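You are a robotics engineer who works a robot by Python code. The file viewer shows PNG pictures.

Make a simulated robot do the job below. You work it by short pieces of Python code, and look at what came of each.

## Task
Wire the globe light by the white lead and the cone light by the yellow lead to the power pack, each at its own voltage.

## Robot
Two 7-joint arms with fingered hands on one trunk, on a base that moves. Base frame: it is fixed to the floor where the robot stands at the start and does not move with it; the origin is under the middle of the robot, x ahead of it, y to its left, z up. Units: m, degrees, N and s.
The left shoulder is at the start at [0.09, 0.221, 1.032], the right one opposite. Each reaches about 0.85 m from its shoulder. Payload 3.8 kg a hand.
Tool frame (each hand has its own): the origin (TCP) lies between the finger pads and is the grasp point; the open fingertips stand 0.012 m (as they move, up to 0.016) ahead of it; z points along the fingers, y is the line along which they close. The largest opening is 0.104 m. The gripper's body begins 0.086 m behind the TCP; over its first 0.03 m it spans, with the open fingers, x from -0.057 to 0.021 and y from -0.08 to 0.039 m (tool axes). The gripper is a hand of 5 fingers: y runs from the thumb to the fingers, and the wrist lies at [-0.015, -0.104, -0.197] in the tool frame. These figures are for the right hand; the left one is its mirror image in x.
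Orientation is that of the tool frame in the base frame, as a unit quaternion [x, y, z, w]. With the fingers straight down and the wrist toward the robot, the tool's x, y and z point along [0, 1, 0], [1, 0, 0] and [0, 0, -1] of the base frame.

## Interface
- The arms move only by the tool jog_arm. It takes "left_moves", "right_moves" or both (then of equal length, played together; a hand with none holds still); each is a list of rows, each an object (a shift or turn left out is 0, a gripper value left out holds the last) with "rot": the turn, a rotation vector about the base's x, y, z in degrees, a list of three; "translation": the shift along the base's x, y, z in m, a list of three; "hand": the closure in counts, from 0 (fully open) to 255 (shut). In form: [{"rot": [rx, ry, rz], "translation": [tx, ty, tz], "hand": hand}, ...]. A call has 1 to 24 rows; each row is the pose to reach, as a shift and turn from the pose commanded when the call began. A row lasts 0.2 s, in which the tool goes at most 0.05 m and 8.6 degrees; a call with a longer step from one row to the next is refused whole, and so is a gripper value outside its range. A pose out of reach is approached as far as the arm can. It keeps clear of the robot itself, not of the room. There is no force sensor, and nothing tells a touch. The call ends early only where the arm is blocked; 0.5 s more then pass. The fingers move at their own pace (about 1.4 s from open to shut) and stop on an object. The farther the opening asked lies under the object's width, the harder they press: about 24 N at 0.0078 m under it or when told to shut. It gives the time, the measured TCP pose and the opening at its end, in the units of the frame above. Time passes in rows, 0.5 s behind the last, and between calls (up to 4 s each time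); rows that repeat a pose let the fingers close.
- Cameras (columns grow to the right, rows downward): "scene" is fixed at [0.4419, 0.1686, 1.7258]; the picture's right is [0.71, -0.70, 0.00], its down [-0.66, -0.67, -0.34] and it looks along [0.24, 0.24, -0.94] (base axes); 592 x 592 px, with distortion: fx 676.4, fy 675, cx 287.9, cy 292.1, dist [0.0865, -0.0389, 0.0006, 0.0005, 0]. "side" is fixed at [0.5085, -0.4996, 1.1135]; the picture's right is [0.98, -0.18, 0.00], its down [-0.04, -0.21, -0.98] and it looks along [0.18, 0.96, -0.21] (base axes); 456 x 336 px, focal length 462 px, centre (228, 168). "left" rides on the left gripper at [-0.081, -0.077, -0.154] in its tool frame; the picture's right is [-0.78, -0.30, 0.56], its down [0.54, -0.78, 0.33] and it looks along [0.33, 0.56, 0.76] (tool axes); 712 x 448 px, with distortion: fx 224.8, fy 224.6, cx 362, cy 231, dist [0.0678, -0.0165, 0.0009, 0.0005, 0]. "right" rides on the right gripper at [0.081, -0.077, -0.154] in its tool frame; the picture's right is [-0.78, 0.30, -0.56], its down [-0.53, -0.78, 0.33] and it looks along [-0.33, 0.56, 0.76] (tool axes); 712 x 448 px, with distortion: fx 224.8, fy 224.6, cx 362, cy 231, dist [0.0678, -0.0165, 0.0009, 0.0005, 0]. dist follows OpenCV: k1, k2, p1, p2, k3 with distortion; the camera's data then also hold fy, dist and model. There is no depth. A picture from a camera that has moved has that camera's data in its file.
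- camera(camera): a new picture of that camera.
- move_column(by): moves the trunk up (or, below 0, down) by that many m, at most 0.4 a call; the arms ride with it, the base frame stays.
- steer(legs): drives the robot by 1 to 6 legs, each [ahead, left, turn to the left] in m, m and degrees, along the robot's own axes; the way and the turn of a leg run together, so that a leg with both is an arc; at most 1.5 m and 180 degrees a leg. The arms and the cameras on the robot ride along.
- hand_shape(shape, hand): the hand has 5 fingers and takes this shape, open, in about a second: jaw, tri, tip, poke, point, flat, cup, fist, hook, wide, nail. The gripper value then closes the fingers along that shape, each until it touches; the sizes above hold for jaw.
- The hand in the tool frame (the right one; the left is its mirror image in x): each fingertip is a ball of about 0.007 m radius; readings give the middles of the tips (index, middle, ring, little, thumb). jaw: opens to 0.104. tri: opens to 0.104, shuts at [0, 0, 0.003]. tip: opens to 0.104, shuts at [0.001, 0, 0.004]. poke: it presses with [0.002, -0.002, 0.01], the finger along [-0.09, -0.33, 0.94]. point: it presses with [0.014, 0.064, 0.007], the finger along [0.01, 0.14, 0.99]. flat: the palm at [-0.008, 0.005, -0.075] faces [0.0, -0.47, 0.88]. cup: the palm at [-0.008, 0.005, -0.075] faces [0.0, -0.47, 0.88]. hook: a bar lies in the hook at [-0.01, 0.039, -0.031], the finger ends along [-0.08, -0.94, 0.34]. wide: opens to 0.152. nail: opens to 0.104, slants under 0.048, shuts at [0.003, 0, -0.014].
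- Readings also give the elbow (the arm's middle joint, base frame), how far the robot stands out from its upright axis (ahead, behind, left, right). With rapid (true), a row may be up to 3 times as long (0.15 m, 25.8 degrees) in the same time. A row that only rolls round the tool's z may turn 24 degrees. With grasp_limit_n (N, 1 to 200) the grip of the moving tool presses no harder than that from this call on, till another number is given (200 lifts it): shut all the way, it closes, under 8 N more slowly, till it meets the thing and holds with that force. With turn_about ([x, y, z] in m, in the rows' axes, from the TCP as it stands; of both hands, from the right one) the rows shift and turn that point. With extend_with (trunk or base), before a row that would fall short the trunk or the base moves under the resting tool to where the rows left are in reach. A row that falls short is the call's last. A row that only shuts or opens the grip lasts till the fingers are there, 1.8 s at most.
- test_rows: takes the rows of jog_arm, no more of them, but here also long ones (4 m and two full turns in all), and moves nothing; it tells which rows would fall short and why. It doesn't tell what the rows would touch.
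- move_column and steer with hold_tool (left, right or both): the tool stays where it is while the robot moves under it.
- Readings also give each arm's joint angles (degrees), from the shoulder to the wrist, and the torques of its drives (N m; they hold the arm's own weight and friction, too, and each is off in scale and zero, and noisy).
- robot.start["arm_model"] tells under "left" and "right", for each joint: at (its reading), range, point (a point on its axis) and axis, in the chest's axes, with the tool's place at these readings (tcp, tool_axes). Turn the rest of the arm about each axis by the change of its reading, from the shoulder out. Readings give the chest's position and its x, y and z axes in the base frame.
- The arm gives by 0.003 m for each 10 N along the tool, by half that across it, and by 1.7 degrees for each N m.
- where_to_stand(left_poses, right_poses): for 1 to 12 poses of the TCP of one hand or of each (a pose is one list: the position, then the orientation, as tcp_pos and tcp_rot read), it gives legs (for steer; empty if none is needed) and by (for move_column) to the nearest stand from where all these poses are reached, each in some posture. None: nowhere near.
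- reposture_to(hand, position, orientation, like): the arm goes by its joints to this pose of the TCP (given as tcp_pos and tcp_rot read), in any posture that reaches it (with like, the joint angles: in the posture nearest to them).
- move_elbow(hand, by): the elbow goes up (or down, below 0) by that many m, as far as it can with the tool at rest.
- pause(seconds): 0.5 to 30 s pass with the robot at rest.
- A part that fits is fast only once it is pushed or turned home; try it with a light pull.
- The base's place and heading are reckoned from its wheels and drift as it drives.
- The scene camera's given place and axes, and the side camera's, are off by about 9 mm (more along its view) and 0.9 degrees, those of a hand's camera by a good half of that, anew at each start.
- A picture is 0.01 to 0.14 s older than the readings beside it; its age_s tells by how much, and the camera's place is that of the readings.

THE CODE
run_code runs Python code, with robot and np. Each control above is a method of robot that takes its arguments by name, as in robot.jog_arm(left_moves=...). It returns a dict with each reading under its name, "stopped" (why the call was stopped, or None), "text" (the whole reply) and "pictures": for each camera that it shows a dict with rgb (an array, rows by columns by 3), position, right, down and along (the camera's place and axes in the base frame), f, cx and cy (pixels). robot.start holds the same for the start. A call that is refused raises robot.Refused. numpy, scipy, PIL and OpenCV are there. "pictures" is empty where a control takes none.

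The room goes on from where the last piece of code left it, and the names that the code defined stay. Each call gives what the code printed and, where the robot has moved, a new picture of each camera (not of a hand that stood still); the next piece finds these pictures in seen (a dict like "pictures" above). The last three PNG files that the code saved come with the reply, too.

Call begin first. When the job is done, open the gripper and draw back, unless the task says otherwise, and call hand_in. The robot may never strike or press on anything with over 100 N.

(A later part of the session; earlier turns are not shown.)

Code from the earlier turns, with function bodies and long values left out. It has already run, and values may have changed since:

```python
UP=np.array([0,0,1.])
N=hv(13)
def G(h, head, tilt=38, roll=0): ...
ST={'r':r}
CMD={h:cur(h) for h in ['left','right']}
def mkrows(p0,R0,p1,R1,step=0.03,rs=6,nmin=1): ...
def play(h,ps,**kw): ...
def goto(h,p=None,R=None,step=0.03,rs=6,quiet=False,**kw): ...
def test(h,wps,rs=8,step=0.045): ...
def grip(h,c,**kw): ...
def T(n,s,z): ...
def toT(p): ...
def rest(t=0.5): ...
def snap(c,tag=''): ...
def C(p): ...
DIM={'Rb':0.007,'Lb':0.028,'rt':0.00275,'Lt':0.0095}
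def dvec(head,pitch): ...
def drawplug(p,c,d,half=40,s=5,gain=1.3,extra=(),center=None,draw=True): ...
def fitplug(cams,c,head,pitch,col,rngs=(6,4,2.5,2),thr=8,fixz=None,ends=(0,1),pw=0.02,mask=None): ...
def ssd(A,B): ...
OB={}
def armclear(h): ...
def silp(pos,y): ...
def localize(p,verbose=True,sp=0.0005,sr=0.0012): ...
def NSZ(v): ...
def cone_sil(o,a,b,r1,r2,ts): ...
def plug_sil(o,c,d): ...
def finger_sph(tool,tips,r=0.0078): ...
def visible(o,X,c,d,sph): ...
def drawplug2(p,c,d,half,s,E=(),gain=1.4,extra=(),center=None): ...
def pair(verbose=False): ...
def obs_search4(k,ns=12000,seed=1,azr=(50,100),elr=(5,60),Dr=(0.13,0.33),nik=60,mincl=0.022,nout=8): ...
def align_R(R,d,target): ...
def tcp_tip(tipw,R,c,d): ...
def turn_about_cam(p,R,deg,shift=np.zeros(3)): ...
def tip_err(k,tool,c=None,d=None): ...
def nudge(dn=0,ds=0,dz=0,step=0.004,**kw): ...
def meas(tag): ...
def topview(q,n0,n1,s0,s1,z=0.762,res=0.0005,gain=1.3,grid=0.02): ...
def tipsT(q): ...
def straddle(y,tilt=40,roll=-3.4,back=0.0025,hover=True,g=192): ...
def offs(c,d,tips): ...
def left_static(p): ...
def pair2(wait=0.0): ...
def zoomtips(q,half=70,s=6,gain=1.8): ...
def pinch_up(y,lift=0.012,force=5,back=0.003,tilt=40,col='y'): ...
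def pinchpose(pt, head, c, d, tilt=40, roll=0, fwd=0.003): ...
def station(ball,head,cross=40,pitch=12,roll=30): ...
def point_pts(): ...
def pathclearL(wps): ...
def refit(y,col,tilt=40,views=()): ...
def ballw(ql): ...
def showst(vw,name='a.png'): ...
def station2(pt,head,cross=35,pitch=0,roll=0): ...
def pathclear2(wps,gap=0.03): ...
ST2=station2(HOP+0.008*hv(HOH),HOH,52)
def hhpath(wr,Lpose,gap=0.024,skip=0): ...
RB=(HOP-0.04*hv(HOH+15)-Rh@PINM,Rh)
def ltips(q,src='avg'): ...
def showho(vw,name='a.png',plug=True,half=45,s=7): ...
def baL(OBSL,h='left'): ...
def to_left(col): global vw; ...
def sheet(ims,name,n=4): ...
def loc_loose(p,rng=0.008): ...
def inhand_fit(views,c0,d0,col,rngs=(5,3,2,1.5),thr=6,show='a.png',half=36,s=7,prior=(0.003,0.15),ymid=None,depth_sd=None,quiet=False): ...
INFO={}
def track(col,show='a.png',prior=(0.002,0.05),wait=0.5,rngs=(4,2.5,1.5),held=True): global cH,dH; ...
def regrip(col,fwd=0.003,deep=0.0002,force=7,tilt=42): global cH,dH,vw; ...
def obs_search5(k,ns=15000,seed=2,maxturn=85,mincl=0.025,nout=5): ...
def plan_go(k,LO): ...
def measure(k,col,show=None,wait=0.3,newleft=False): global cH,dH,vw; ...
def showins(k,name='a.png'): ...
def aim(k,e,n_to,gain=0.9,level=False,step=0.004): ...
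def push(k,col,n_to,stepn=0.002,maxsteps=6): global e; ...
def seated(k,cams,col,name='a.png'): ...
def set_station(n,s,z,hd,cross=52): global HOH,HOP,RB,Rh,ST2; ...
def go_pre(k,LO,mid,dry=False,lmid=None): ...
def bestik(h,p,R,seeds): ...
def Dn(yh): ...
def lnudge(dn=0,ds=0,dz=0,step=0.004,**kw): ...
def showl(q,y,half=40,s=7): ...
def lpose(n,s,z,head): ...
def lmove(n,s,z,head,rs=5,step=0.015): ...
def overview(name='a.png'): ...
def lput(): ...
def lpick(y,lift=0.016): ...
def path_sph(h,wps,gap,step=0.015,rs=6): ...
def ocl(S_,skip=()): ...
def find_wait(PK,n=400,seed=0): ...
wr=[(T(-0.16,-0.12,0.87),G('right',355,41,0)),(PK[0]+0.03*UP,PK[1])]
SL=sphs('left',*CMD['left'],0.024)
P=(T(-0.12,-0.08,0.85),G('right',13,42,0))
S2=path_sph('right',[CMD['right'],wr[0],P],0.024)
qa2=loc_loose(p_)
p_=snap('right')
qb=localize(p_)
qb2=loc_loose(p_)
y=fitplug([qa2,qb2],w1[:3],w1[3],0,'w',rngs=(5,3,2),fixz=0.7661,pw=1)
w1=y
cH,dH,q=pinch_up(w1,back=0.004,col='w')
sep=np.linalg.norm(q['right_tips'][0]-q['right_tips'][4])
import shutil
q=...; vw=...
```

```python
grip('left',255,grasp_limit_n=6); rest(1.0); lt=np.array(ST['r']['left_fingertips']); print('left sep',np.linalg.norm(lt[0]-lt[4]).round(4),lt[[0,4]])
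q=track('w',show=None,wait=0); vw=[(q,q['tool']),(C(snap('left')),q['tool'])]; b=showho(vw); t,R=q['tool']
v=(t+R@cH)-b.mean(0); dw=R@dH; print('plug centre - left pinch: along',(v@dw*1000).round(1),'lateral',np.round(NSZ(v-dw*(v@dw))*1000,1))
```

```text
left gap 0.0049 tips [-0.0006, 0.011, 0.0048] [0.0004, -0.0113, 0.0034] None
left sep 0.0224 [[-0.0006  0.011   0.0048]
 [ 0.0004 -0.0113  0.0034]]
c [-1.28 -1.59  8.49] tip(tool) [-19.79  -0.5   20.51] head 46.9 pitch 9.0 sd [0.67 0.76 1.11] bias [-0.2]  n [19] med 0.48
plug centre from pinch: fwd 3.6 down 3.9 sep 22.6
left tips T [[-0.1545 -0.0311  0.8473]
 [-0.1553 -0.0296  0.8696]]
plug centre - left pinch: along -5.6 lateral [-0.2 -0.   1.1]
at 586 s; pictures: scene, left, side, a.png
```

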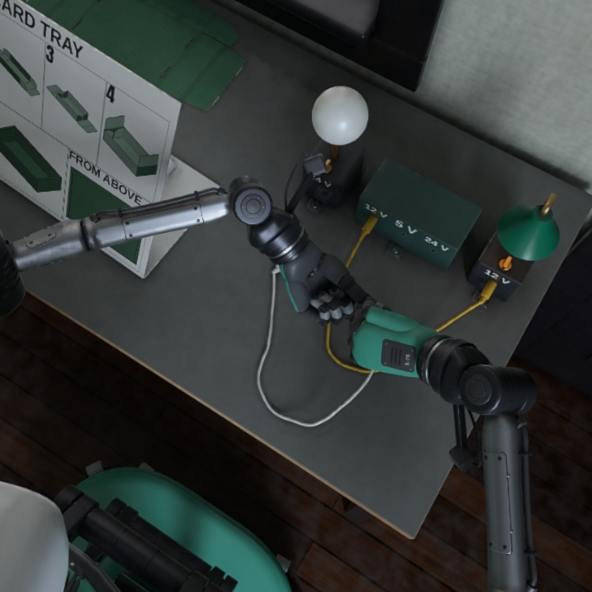

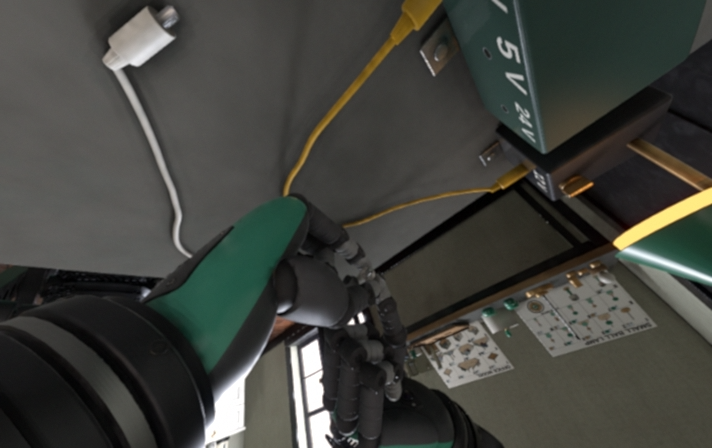

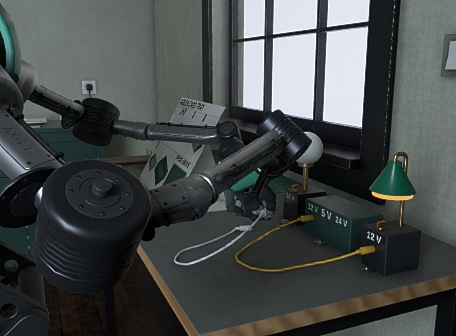

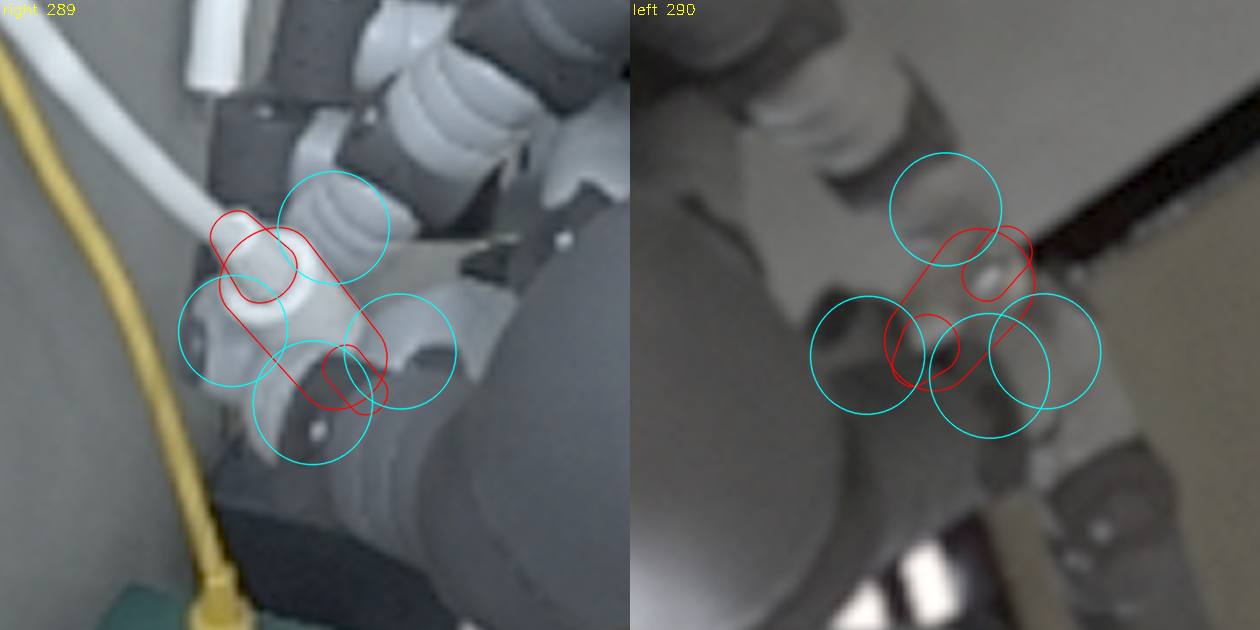

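```python
c_prev,d_prev=np.array([-0.62,-1.73,9.03])/1000,(np.array([-18.84,-1.28,21.54])-np.array([-0.62,-1.73,9.03]))/22.1
d_prev/=np.linalg.norm(d_prev); t0,R0_=q['tool']; cw0=t0+R0_@c_prev; dw0=R0_@d_prev; q_before=q
grip('right',204); rest(); q=localize(snap('right'),False); t,R=q['tool']; ql=C(snap('left')); b=ltips(ql)
print('left sep',np.linalg.norm(b[0]-b[1]),toT(b))
cH,dH=inhand_fit([(q,q['tool'])],R.T@(cw0-t),R.T@dw0,'w',show='b.png',prior=(0.001,0.05),rngs=(4,3,2),depth_sd=0.0001,half=30,s=14); offs(cH,dH,q['right_tips'])
ctr=t+R@cH
sheet([drawplug(q_before,ctr,N,26,14,1.2,draw=False),drawplug(q,ctr,N,26,14,1.2,draw=False)],'a.png',2)
```

```text
right gap 0.0223 tips [0.0013, 0.0169, 0.003] [-0.0004, -0.0191, 0.0027] None
left sep 0.023087659041141483 [[-0.1544 -0.0312  0.8476]
 [-0.1544 -0.0292  0.8706]]
c [-2.8  -1.46  7.4 ] tip(tool) [-21.12  -1.6   19.77] head 43.8 pitch 8.0 sd [0.23 0.37 0.57] bias [-0.38]  n [31] med 0.69
plug centre from pinch: fwd 5.2 down 2.0 sep 36.0
at 588 s; pictures: scene, right, left, side, b.png, a.png
```

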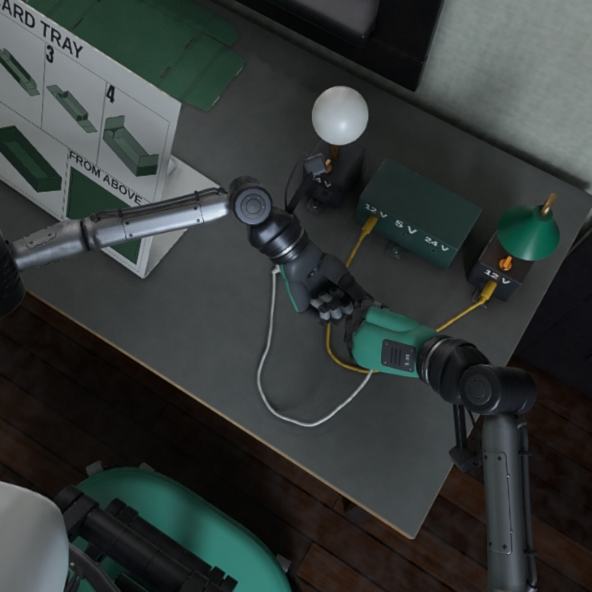

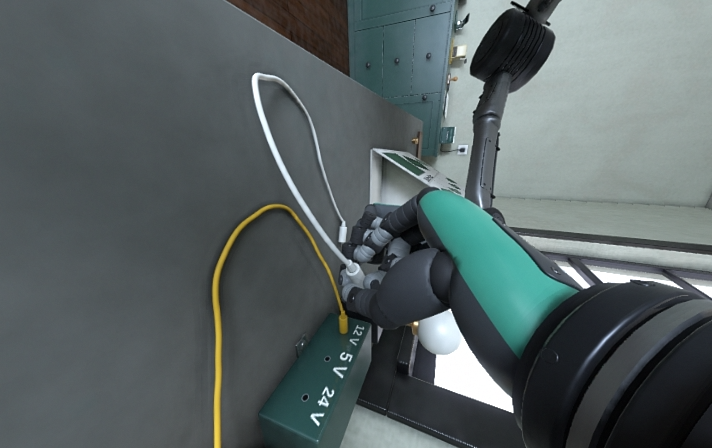

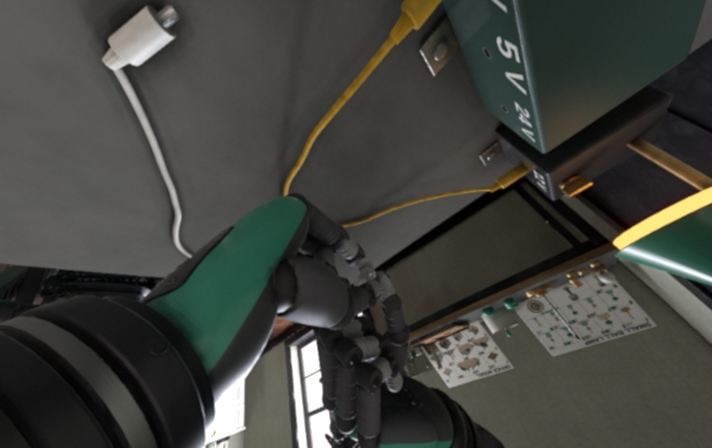

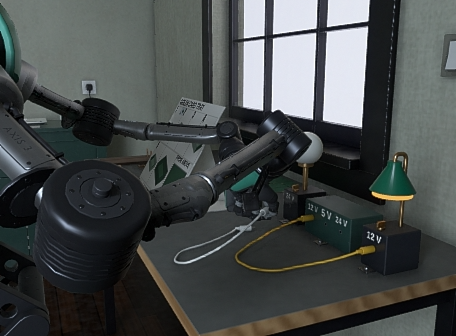

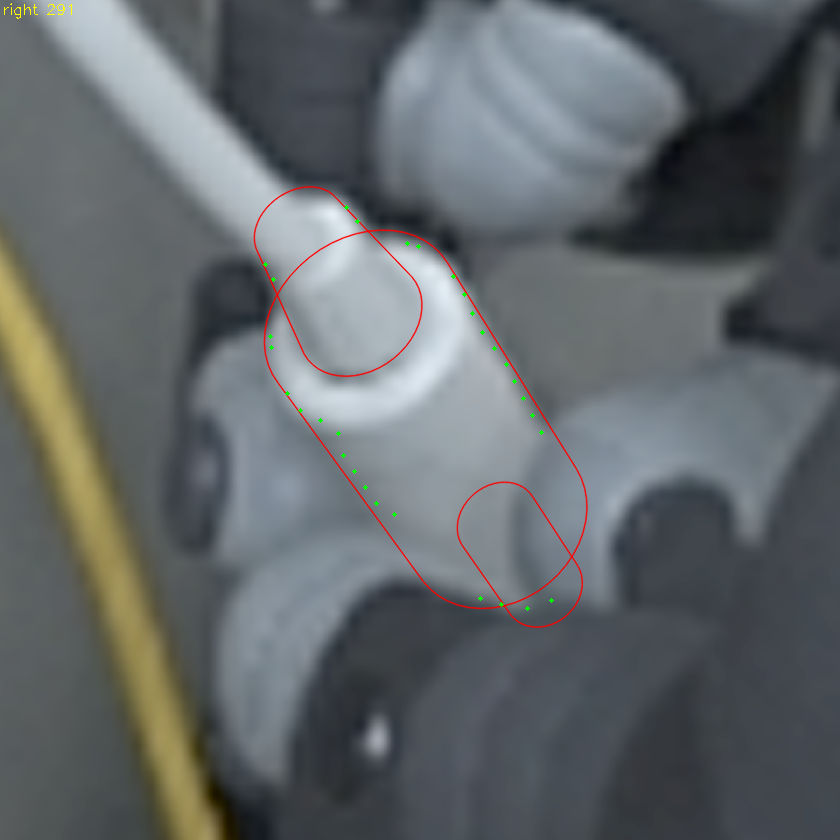

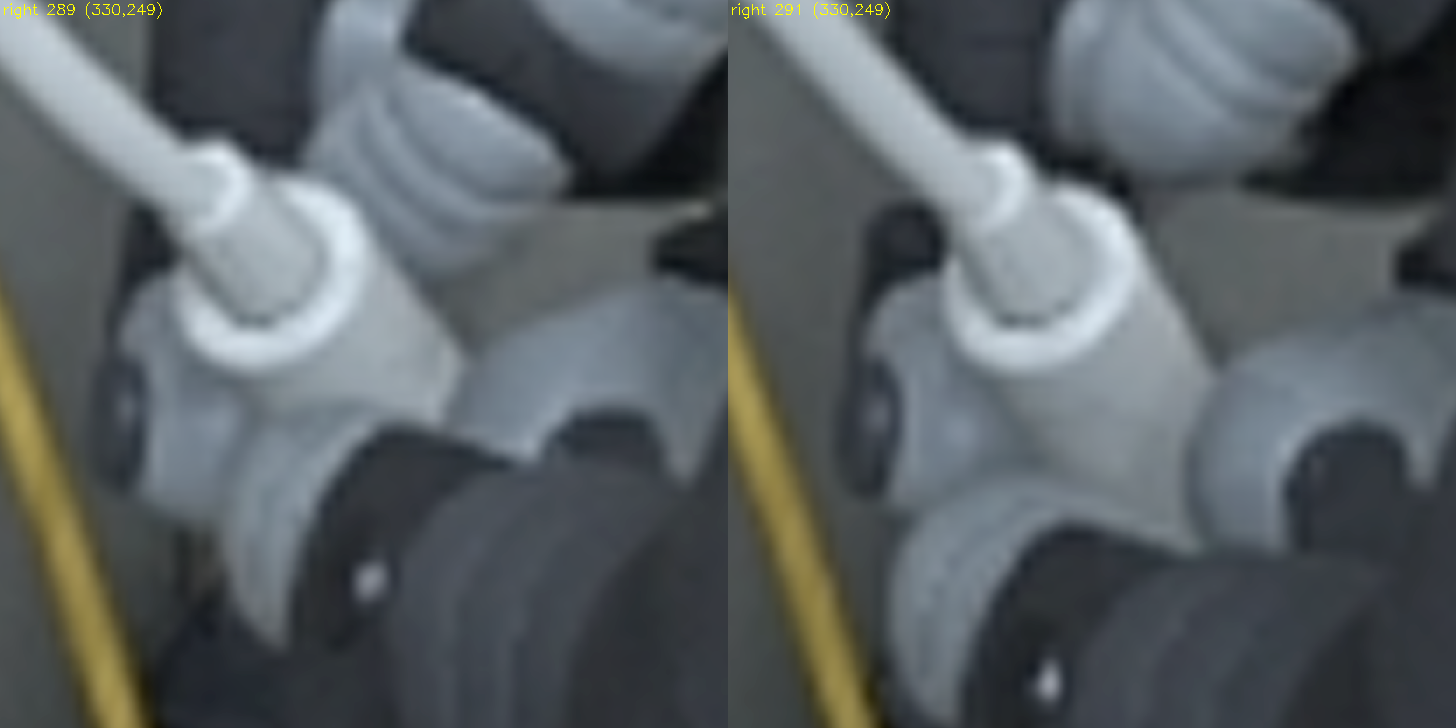

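```python
_plug_sil0=plug_sil
def plug_sil(o,c,d):
    X,Nn=_plug_sil0(o,c,d); Lh=DIM['Lb']/2; Rb=DIM['Rb']
    w=o-c; w=w-d*(w@d); w/=np.linalg.norm(w); u=np.cross(d,w); cc=c-d*Lh; facing=(o-cc)@(-d)>0; X3=[];N3=[]
    for th in np.linspace(-1.15,1.15,9):
        nn=w*np.cos(th)+u*np.sin(th); x=cc+(Rb-0.0001)*nn
        m=np.cross(np.cross(d,nn),x-o); m/=np.linalg.norm(m)
        if m@nn<0 and facing: m=-m
        if not facing and m@(-d)<0: m=-m
        X3.append(x);N3.append(m)
    return np.r_[X,X3],np.r_[Nn,N3]
cH,dH=inhand_fit([(q,q['tool'])],cH,dH,'w',show='b.png',prior=(0.001,0.05),rngs=(3,2,1.5),depth_sd=0.0001,half=30,s=14); offs(cH,dH,q['right_tips'])
regrip('w',deep=0.0,fwd=0.0035)
```

```text
c [-3.32 -2.07  7.43] tip(tool) [-21.21  -2.02  20.41] head 44.3 pitch 6.0 sd [0.21 0.26 0.39] bias [-0.12]  n [37] med 0.58
plug centre from pinch: fwd 5.7 down 1.5 sep 36.0
right gap 0.0223 tips [0.0013, 0.0169, 0.003] [-0.0004, -0.0191, 0.0027] None
c [-3.27 -2.07  7.45] tip(tool) [-21.08  -2.05  20.54] head 44.2 pitch 5.7 sd [0.21 0.25 0.38] bias [-0.07]  n [37] med 0.38
plug centre from pinch: fwd 5.7 down 1.5 sep 36.0
left gap 0.0053 [-0.0006, 0.011, 0.0048] [-0.0004, -0.012, 0.0028]
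pinch - aim [-2.5  0.9  0.7]
c [-3.27 -1.46  6.28] tip(tool) [-20.03  -1.41  20.68] head 44.1 pitch 6.9 sd [0.28 0.32 0.48] bias [-0.44]  n [34] med 0.58
pinch - aim [-1.4  0.9 -0.5]
c [-1.62 -1.35  5.94] tip(tool) [-18.58  -1.97  20.1 ] head 42.3 pitch 7.7 sd [0.23 0.27 0.35] bias [-0.18]  n [36] med 0.61
pinch - aim [-0.1  1.4  0.5]
c [-2.96  0.17  6.65] tip(tool) [-19.98  -1.05  20.7 ] head 40.7 pitch 7.9 sd [0.23 0.28 0.36] bias [-0.06]  n [37] med 0.38
pinch - aim [-0.5 -0.8  0. ]
right gap 0.0107 tips [0.0007, 0.0106, 0.0037] [-0.0003, -0.0106, 0.0032] None
c [-2.26  0.13  6.65] tip(tool) [-19.14  -0.88  20.88] head 41.3 pitch 7.4 sd [0.79 0.78 0.71] bias [0.12]  n [27] med 0.35
plug centre from pinch: fwd 3.9 down 0.9 sep 21.2
[[ 0.0007  0.0106  0.0037]
 [-0.0003 -0.0106  0.0032]]
at 595 s; pictures: scene, right, side, b.png, a.png
```

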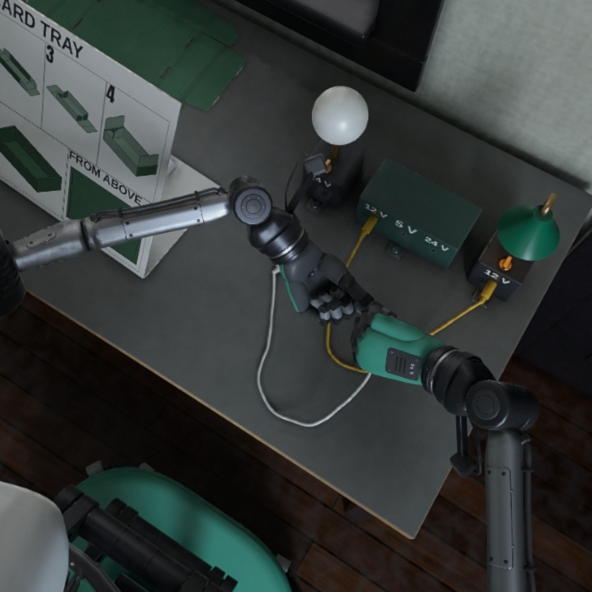

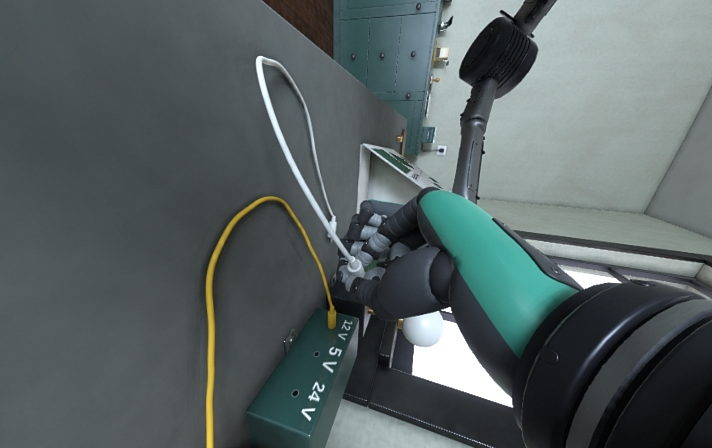

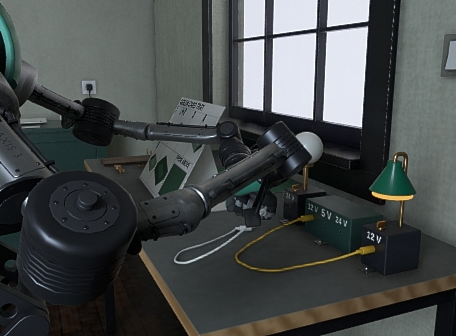

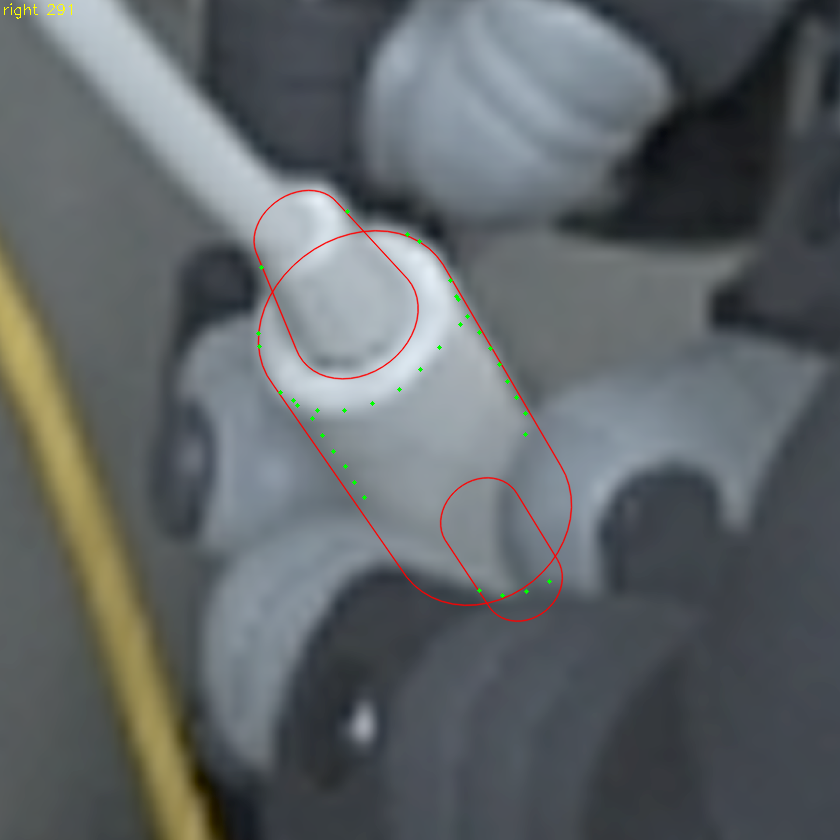

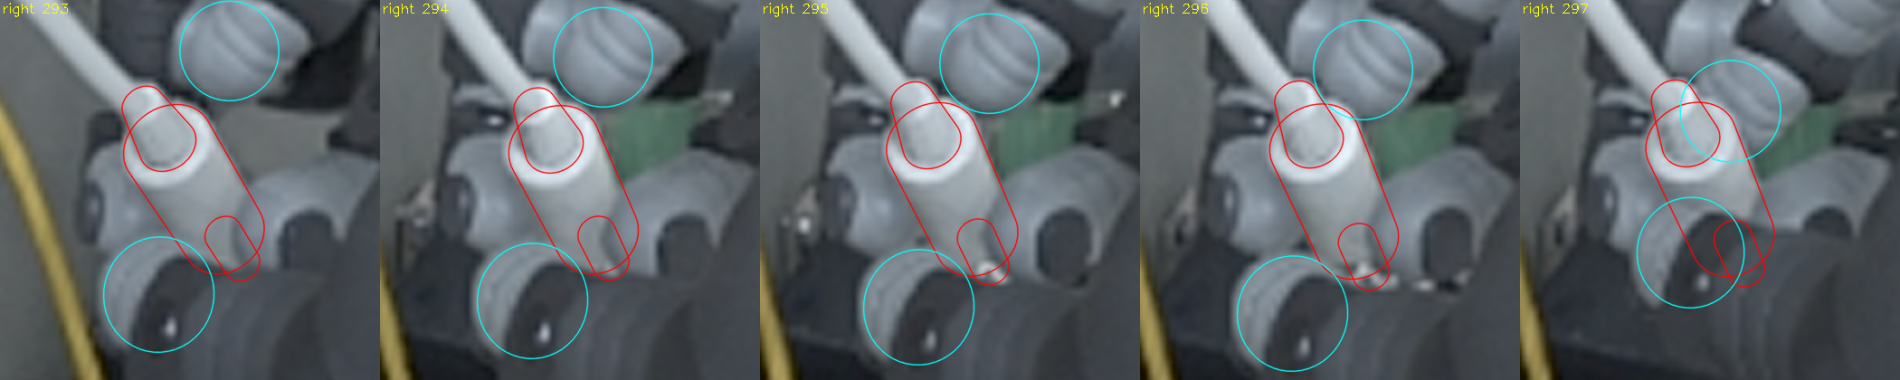

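```python
regrip('w',deep=0.0003,fwd=0.0035)
```

```text
right gap 0.0191 tips [0.0002, 0.0179, 0.0039] [-0.0002, -0.0182, 0.0029] None
c [-3.64  0.24  5.89] tip(tool) [-20.04  -0.74  20.66] head 41.4 pitch 5.5 sd [0.19 0.22 0.31] bias [-0.04]  n [39] med 0.5
plug centre from pinch: fwd 4.3 down -0.6 sep 36.1
left gap 0.0054 [-0.0008, 0.0089, 0.0033] [-0.0024, -0.0131, 0.0031]
pinch - aim [-0.4 -0.7 -0.9]
c [-1.87 -0.79  5.76] tip(tool) [-19.34  -0.    19.28] head 43.4 pitch 9.9 sd [0.19 0.24 0.36] bias [-0.53]  n [38] med 0.6
pinch - aim [0.  1.1 0.6]
c [-2.82  1.52  6.02] tip(tool) [-20.05   2.12  19.84] head 43.0 pitch 8.9 sd [0.2  0.26 0.36] bias [-0.07]  n [41] med 0.47
pinch - aim [ 0.4 -1.4 -0. ]
c [-2.15  0.63  6.26] tip(tool) [-19.17   1.32  20.33] head 43.2 pitch 8.1 sd [0.2  0.26 0.35] bias [-0.11]  n [40] med 0.44
pinch - aim [ 0.3 -0.5  0.6]
right gap 0.0069 tips [0.0012, 0.0109, 0.0043] [-0.0002, -0.0121, 0.0028] None
c [-2.15 -0.4   6.51] tip(tool) [-19.47   0.07  20.24] head 42.6 pitch 9.2 sd [0.58 0.63 0.53] bias [0.11]  n [29] med 0.36
plug centre from pinch: fwd 3.9 down 0.7 sep 23.1
[[ 0.0012  0.0109  0.0043]
 [-0.0002 -0.0121  0.0028]]
at 603 s; pictures: scene, side, a.png
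```

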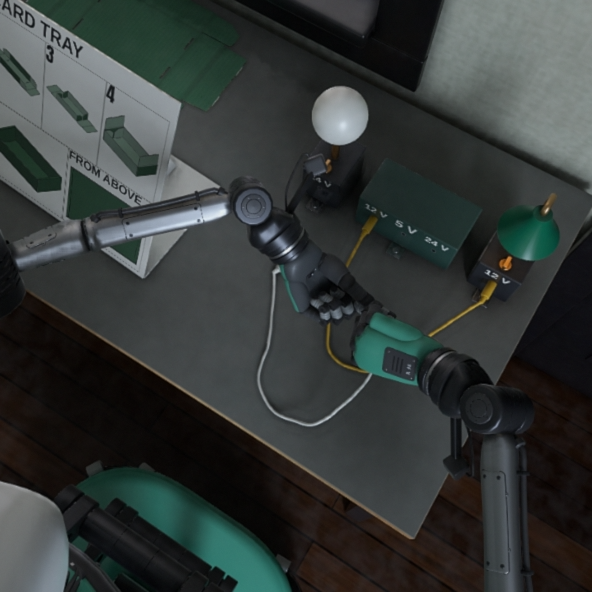

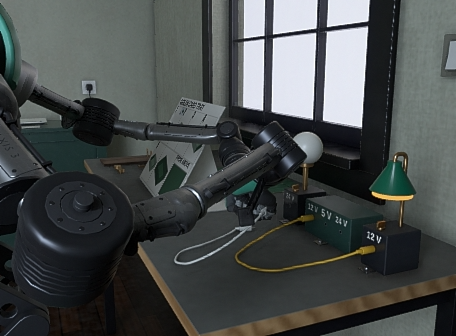

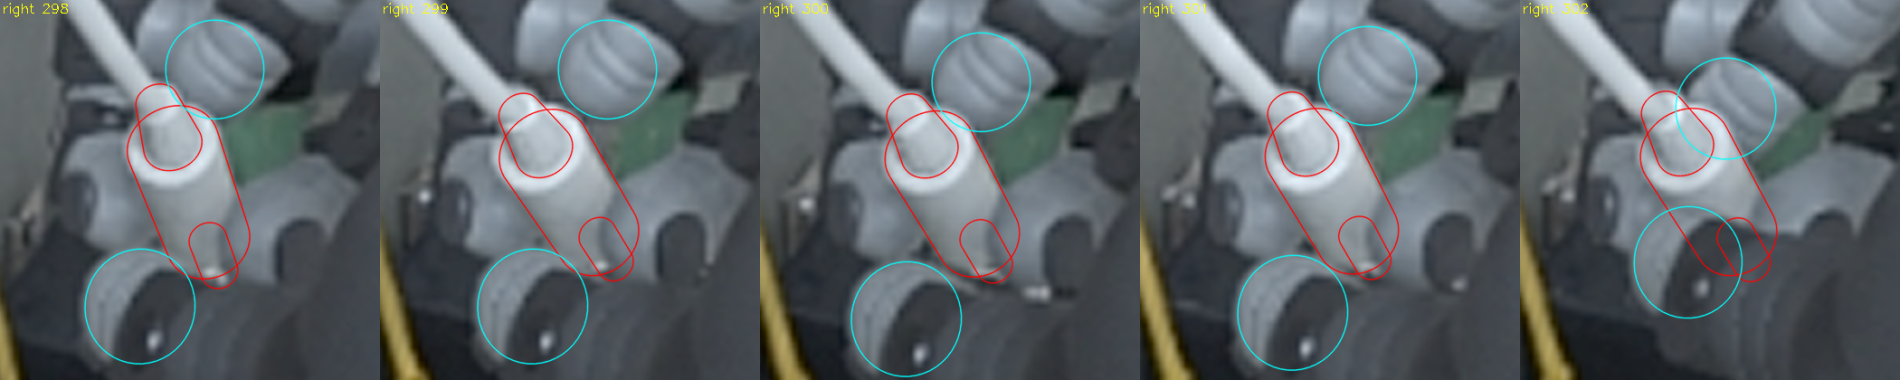

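```python
LO=OB['p24'][0][8:10]
for mid in [(-0.13,-0.10,0.82,25),(-0.14,-0.115,0.82,28),(-0.13,-0.13,0.82,25)]:
    print(mid); go_pre('p24',LO,mid,dry=True)
test('left',[LO])
```

```text
(-0.13, -0.1, 0.82, 25)
0.0141 0.0405 0.021 0.029 0.031 at home {'table': 0.034, 'pack': 0.009}
not run
(-0.14, -0.115, 0.82, 28)
0.0253 0.0426 0.04 0.029 0.031 at home {'table': 0.034, 'pack': 0.009}
not run
(-0.13, -0.13, 0.82, 25)
0.0283 0.0472 0.05 0.029 0.031 at home {'table': 0.034, 'pack': 0.009}
not run
every row is in reach
left fingertips at the last pose, as now bent (base frame): [[0.663, 0.309, 0.827], [0.659, 0.367, 0.856], [0.644, 0.373, 0.863], [0.633, 0.38, 0.866], [0.665, 0.304, 0.849]]
at 603 s; pictures: scene, side
```

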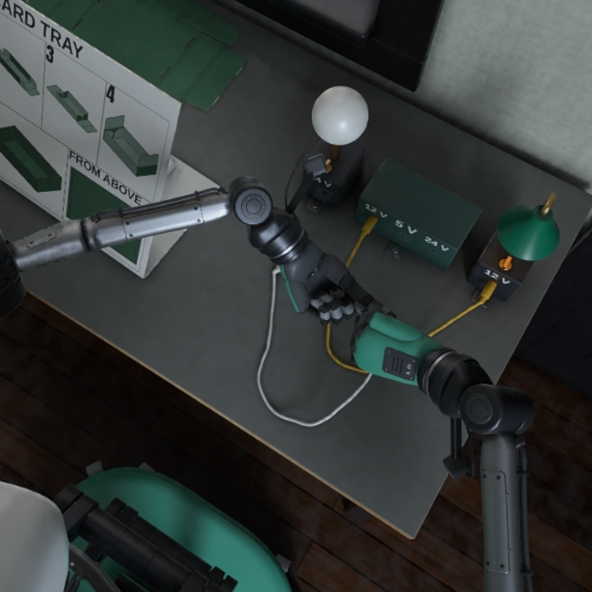

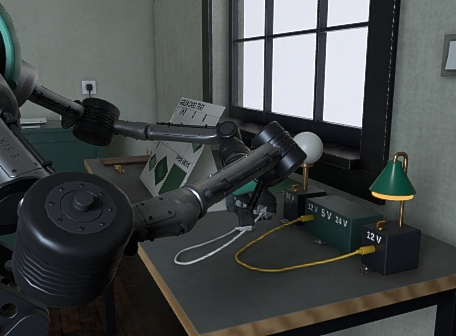

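```python
ok=go_pre('p24',LO,(-0.14,-0.115,0.82,28))
if ok:
    print(ST['r']['right_joint angles'],armclear('right'),armclear('left'))
    q=track('w',show=None,prior=(0.001,0.06))
    e=measure('p24','w',newleft=True,show='b.png'); showins('p24')
```

```text
0.0253 0.0426 0.04 0.029 0.031 at home {'table': 0.034, 'pack': 0.009}
left gap 0.026 tips [-0.0005, 0.02, 0.0038] [-0.0005, -0.0202, 0.0028] None
[51.7, 32.7, -43.1, 77.2, 72.6, -48.4, -83.7] {} {'sign': 0.064}
c [-1.38 -0.7   6.79] tip(tool) [-18.9   -1.16  20.26] head 10.6 pitch 1.0 sd [0.44 0.4  0.34] bias [0.14]  n [33] med 0.32
plug centre from pinch: fwd 3.9 down 1.6 sep 22.5
loc left 1 [ 1.88  1.62 -0.08  0.13 -0.06  0.79]
tip [-13.74   0.2   -0.19] yaw -0.7 pitch -0.4 | c [-0.5 -0.8  6. ] off(n,s,z) [ 2.8  0.  -1.5] | arm [-0.1  0.8  0.6] [32, 14] [0.09 0.29 0.23] Lres [-0.01  0.01] sep 22.5 t 612.2
at 612 s; pictures: scene, right, left, side, b.png, a.png
```

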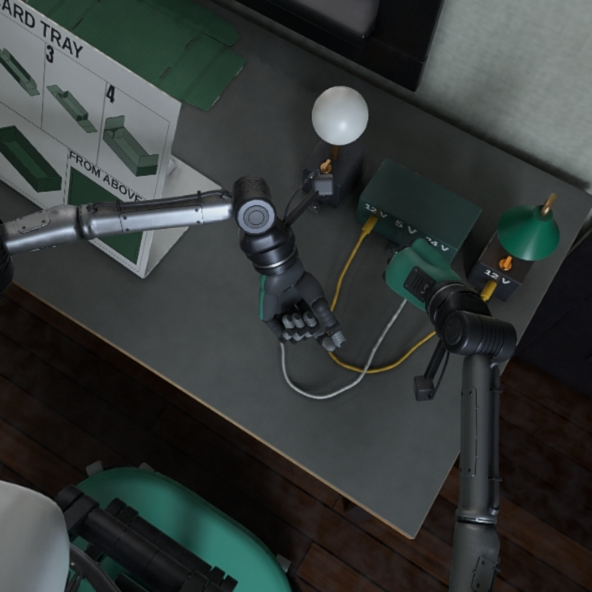

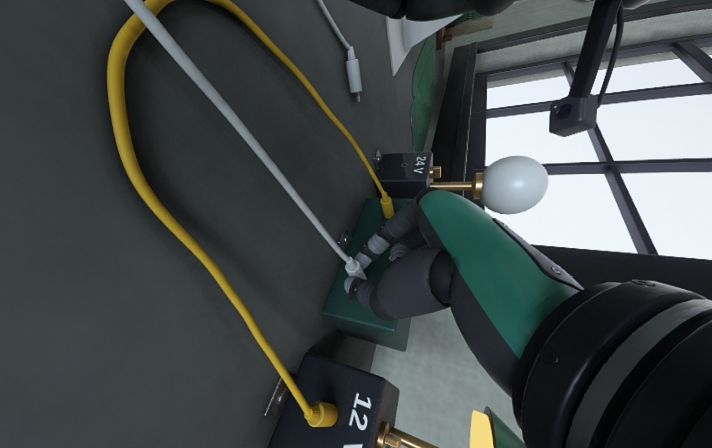

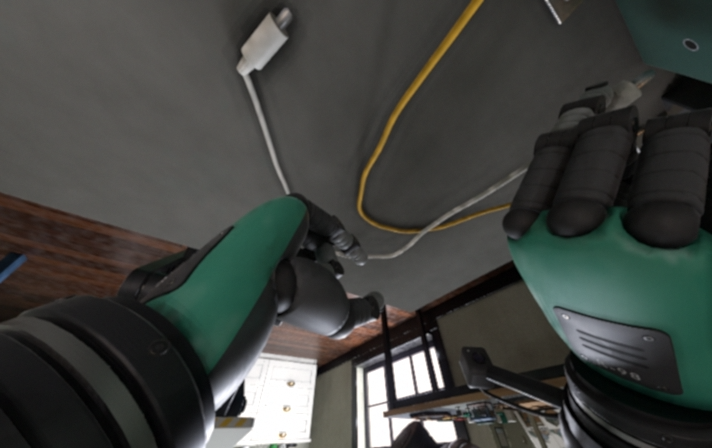

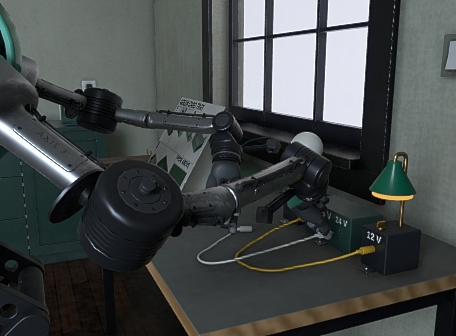

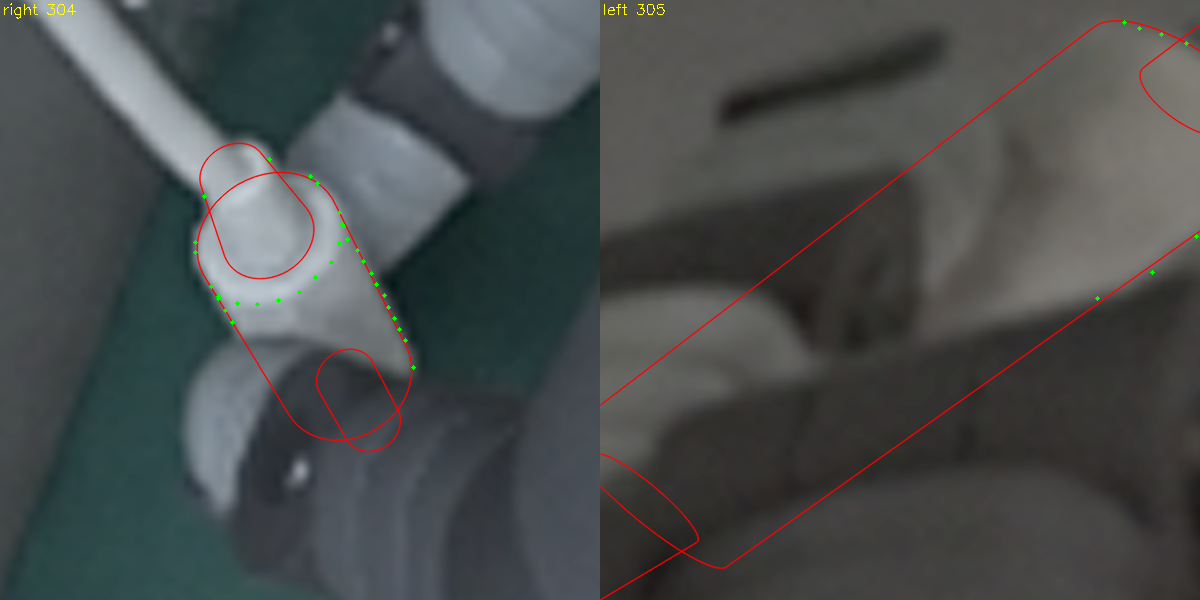

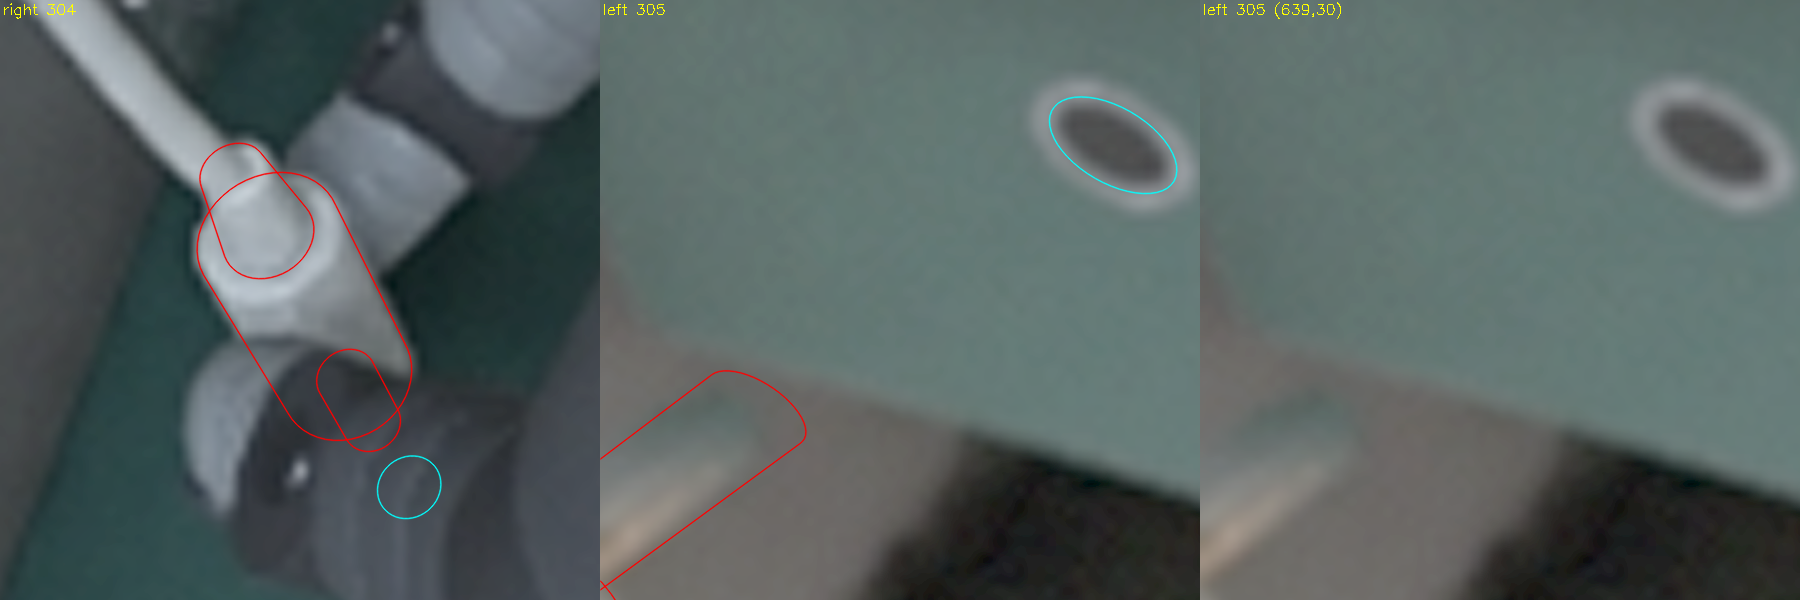

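```python
aim('p24',e,-0.005,level=True); e=measure('p24','w')
for it in range(3):
    aim('p24',e,-0.002); e=measure('p24','w',show='b.png')
    if np.hypot(e[1],e[2])<0.0005: break
showins('p24')
```

```text
tip [-3.55 -1.26  0.82] yaw 0.8 pitch -0.8 | c [-0.5 -1.3  5.2] off(n,s,z) [ 2.3 -0.2 -1.4] | arm [ 1.9 -0.3  1.2] [32, 11] [0.09 0.3  0.22] Lres [nan nan] sep 23.0 t 613.7
tip [-2.1   0.63 -0.94] yaw 1.3 pitch -1.1 | c [-0.5 -1.   5.5] off(n,s,z) [ 2.5 -0.  -1.6] | arm [1.5 0.1 0.4] [33, 12] [0.08 0.28 0.2 ] Lres [nan nan] sep 23.0 t 614.6
tip [-2.58  0.39 -0.38] yaw 1.0 pitch -0.9 | c [-0.4 -1.3  5. ] off(n,s,z) [ 2.1 -0.3 -1.3] | arm [ 1.4  0.8 -0.2] [34, 12] [0.09 0.26 0.2 ] Lres [nan nan] sep 23.0 t 615.5
tip [-2.7   0.28 -0.19] yaw 0.9 pitch -0.8 | c [-0.4 -1.4  4.9] off(n,s,z) [ 2.  -0.4 -1.3] | arm [ 0.8  1.2 -0.5] [34, 11] [0.09 0.27 0.19] Lres [nan nan] sep 23.0 t 616.3
at 616 s; pictures: scene, right, side, b.png, a.png
```

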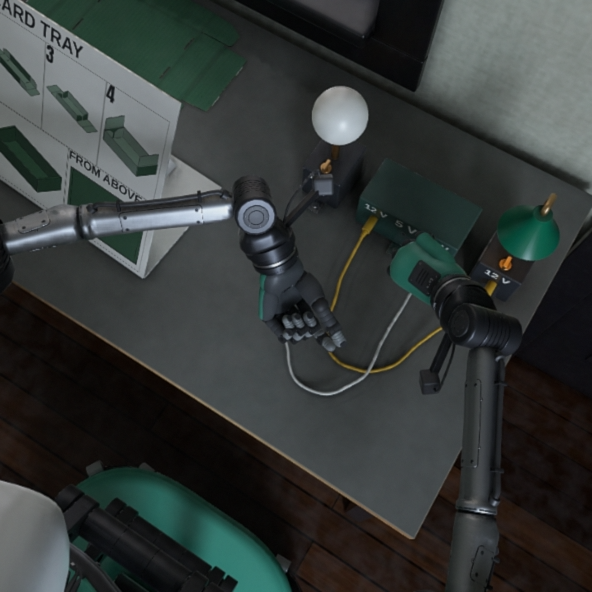

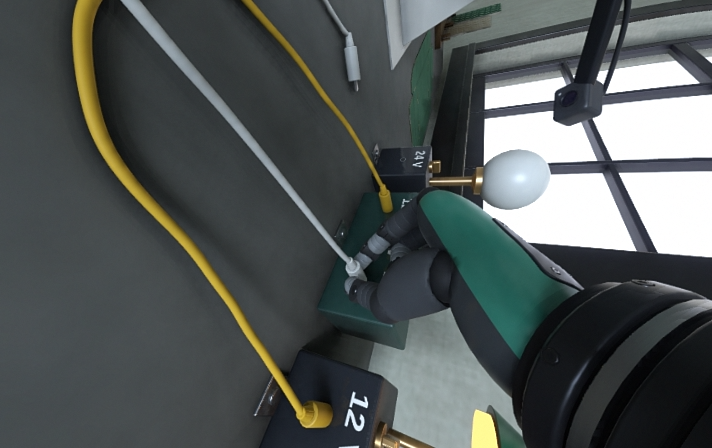

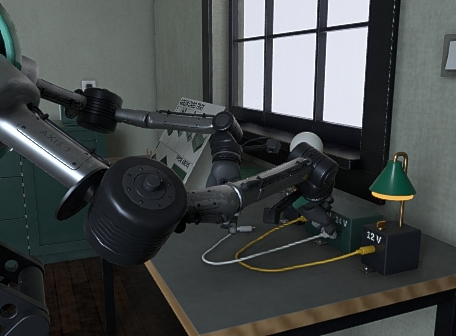

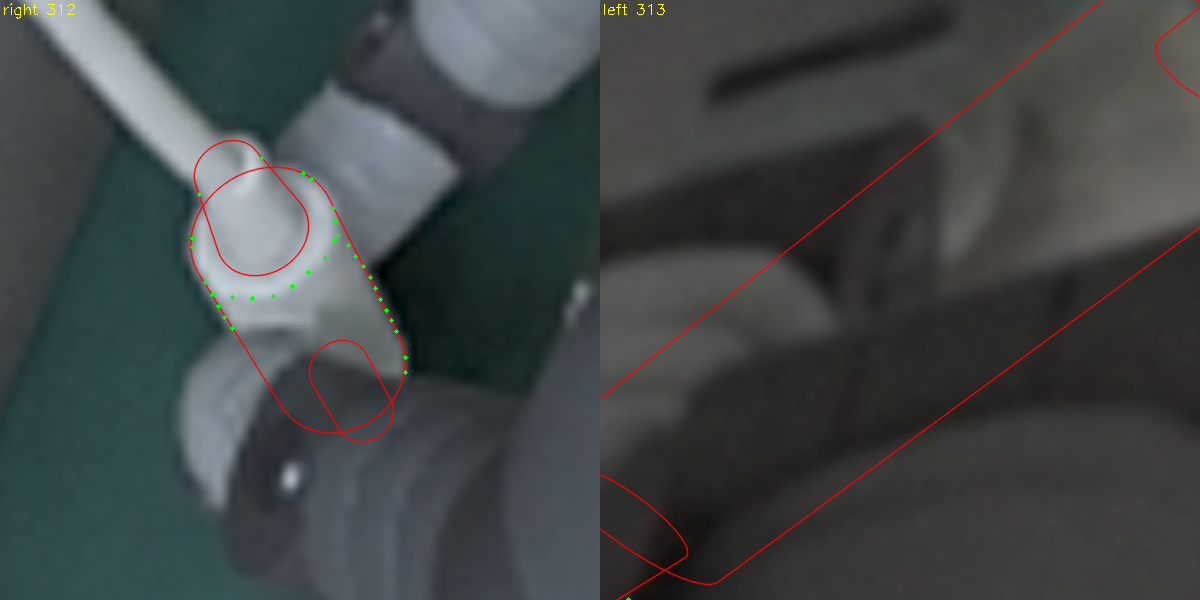

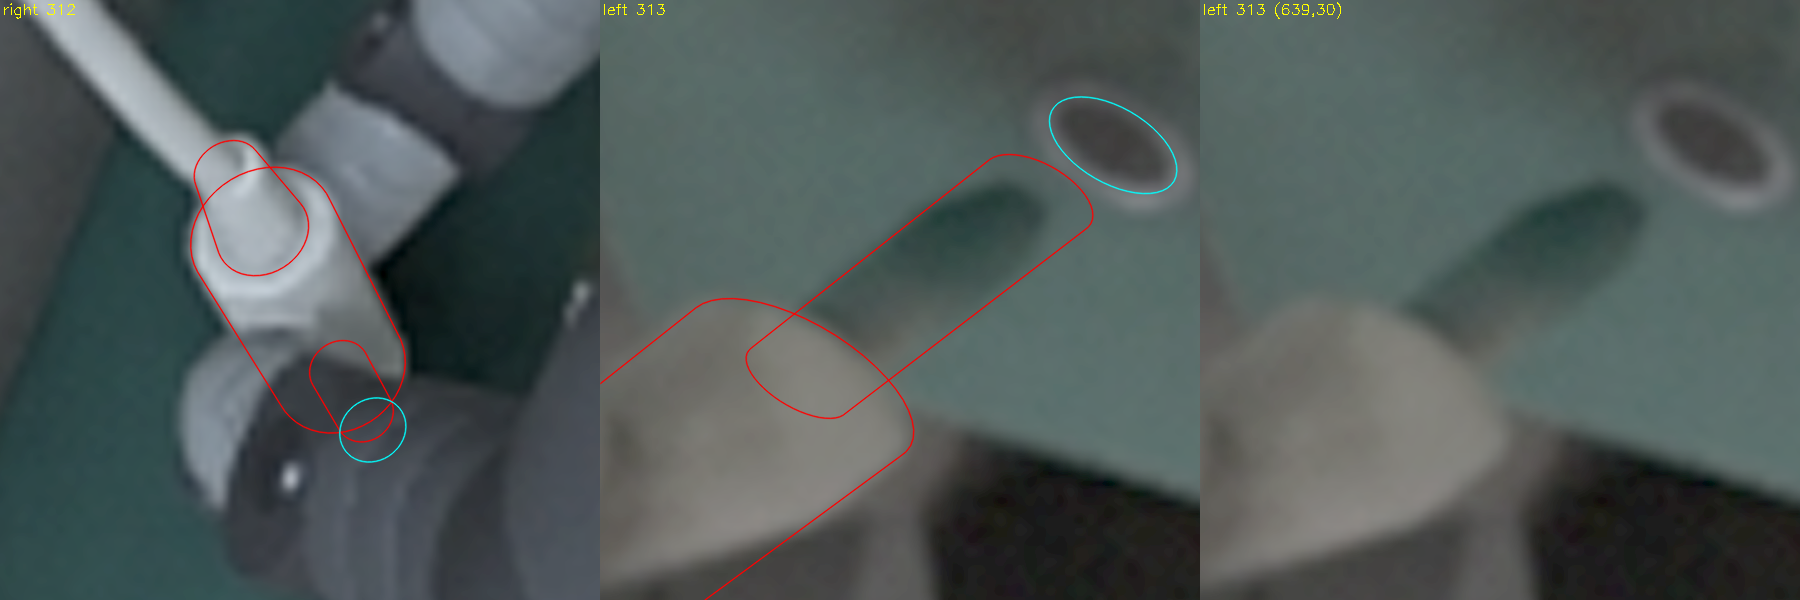

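```python
push('p24','w',0.0042,maxsteps=5); showins('p24')
```

```text
tip [-0.75 -0.74  1.53] yaw 0.8 pitch -0.6 | c [-0.5 -1.2  5.3] off(n,s,z) [ 2.3 -0.2 -1.5] | arm [0.4 0.1 1.3] [33, 11] [0.09 0.29 0.2 ] Lres [nan nan] sep 23.0 t 617.9
tip [ 1.05 -0.54  0.41] yaw -0.1 pitch -0.1 | c [-0.6 -1.2  5.5] off(n,s,z) [ 2.6 -0.2 -1.6] | arm [-0.   0.3  0.8] [35, 7] [0.09 0.29 0.2 ] Lres [nan nan] sep 23.0 t 619.0
tip [ 2.29 -0.29  0.45] yaw -1.9 pitch 2.0 | c [ 0.  -1.4  4.9] off(n,s,z) [ 2.  -0.8 -1. ] | arm [0.1 1.1 0.3] [34, 8] [0.12 0.44 0.3 ] Lres [nan nan] sep 22.0 t 620.6
tip [3.15 0.02 0.02] yaw -0.7 pitch 2.2 | c [ 0.  -1.   5.3] off(n,s,z) [ 2.2 -0.5 -1.2] | arm [-1.3  0.6 -0. ] [34, 7] [0.14 0.48 0.36] Lres [nan nan] sep 22.0 t 621.6
tip [ 4.15 -0.19  0.08] yaw -0.5 pitch 4.3 | c [ 0.  -1.2  5.8] off(n,s,z) [ 2.3  0.3 -1.2] | arm [-2.1  0.5 -0.3] [33, 6] [0.16 0.58 0.48] Lres [nan nan] sep 23.8 t 622.8
at 623 s; pictures: scene, right, side, a.png
```

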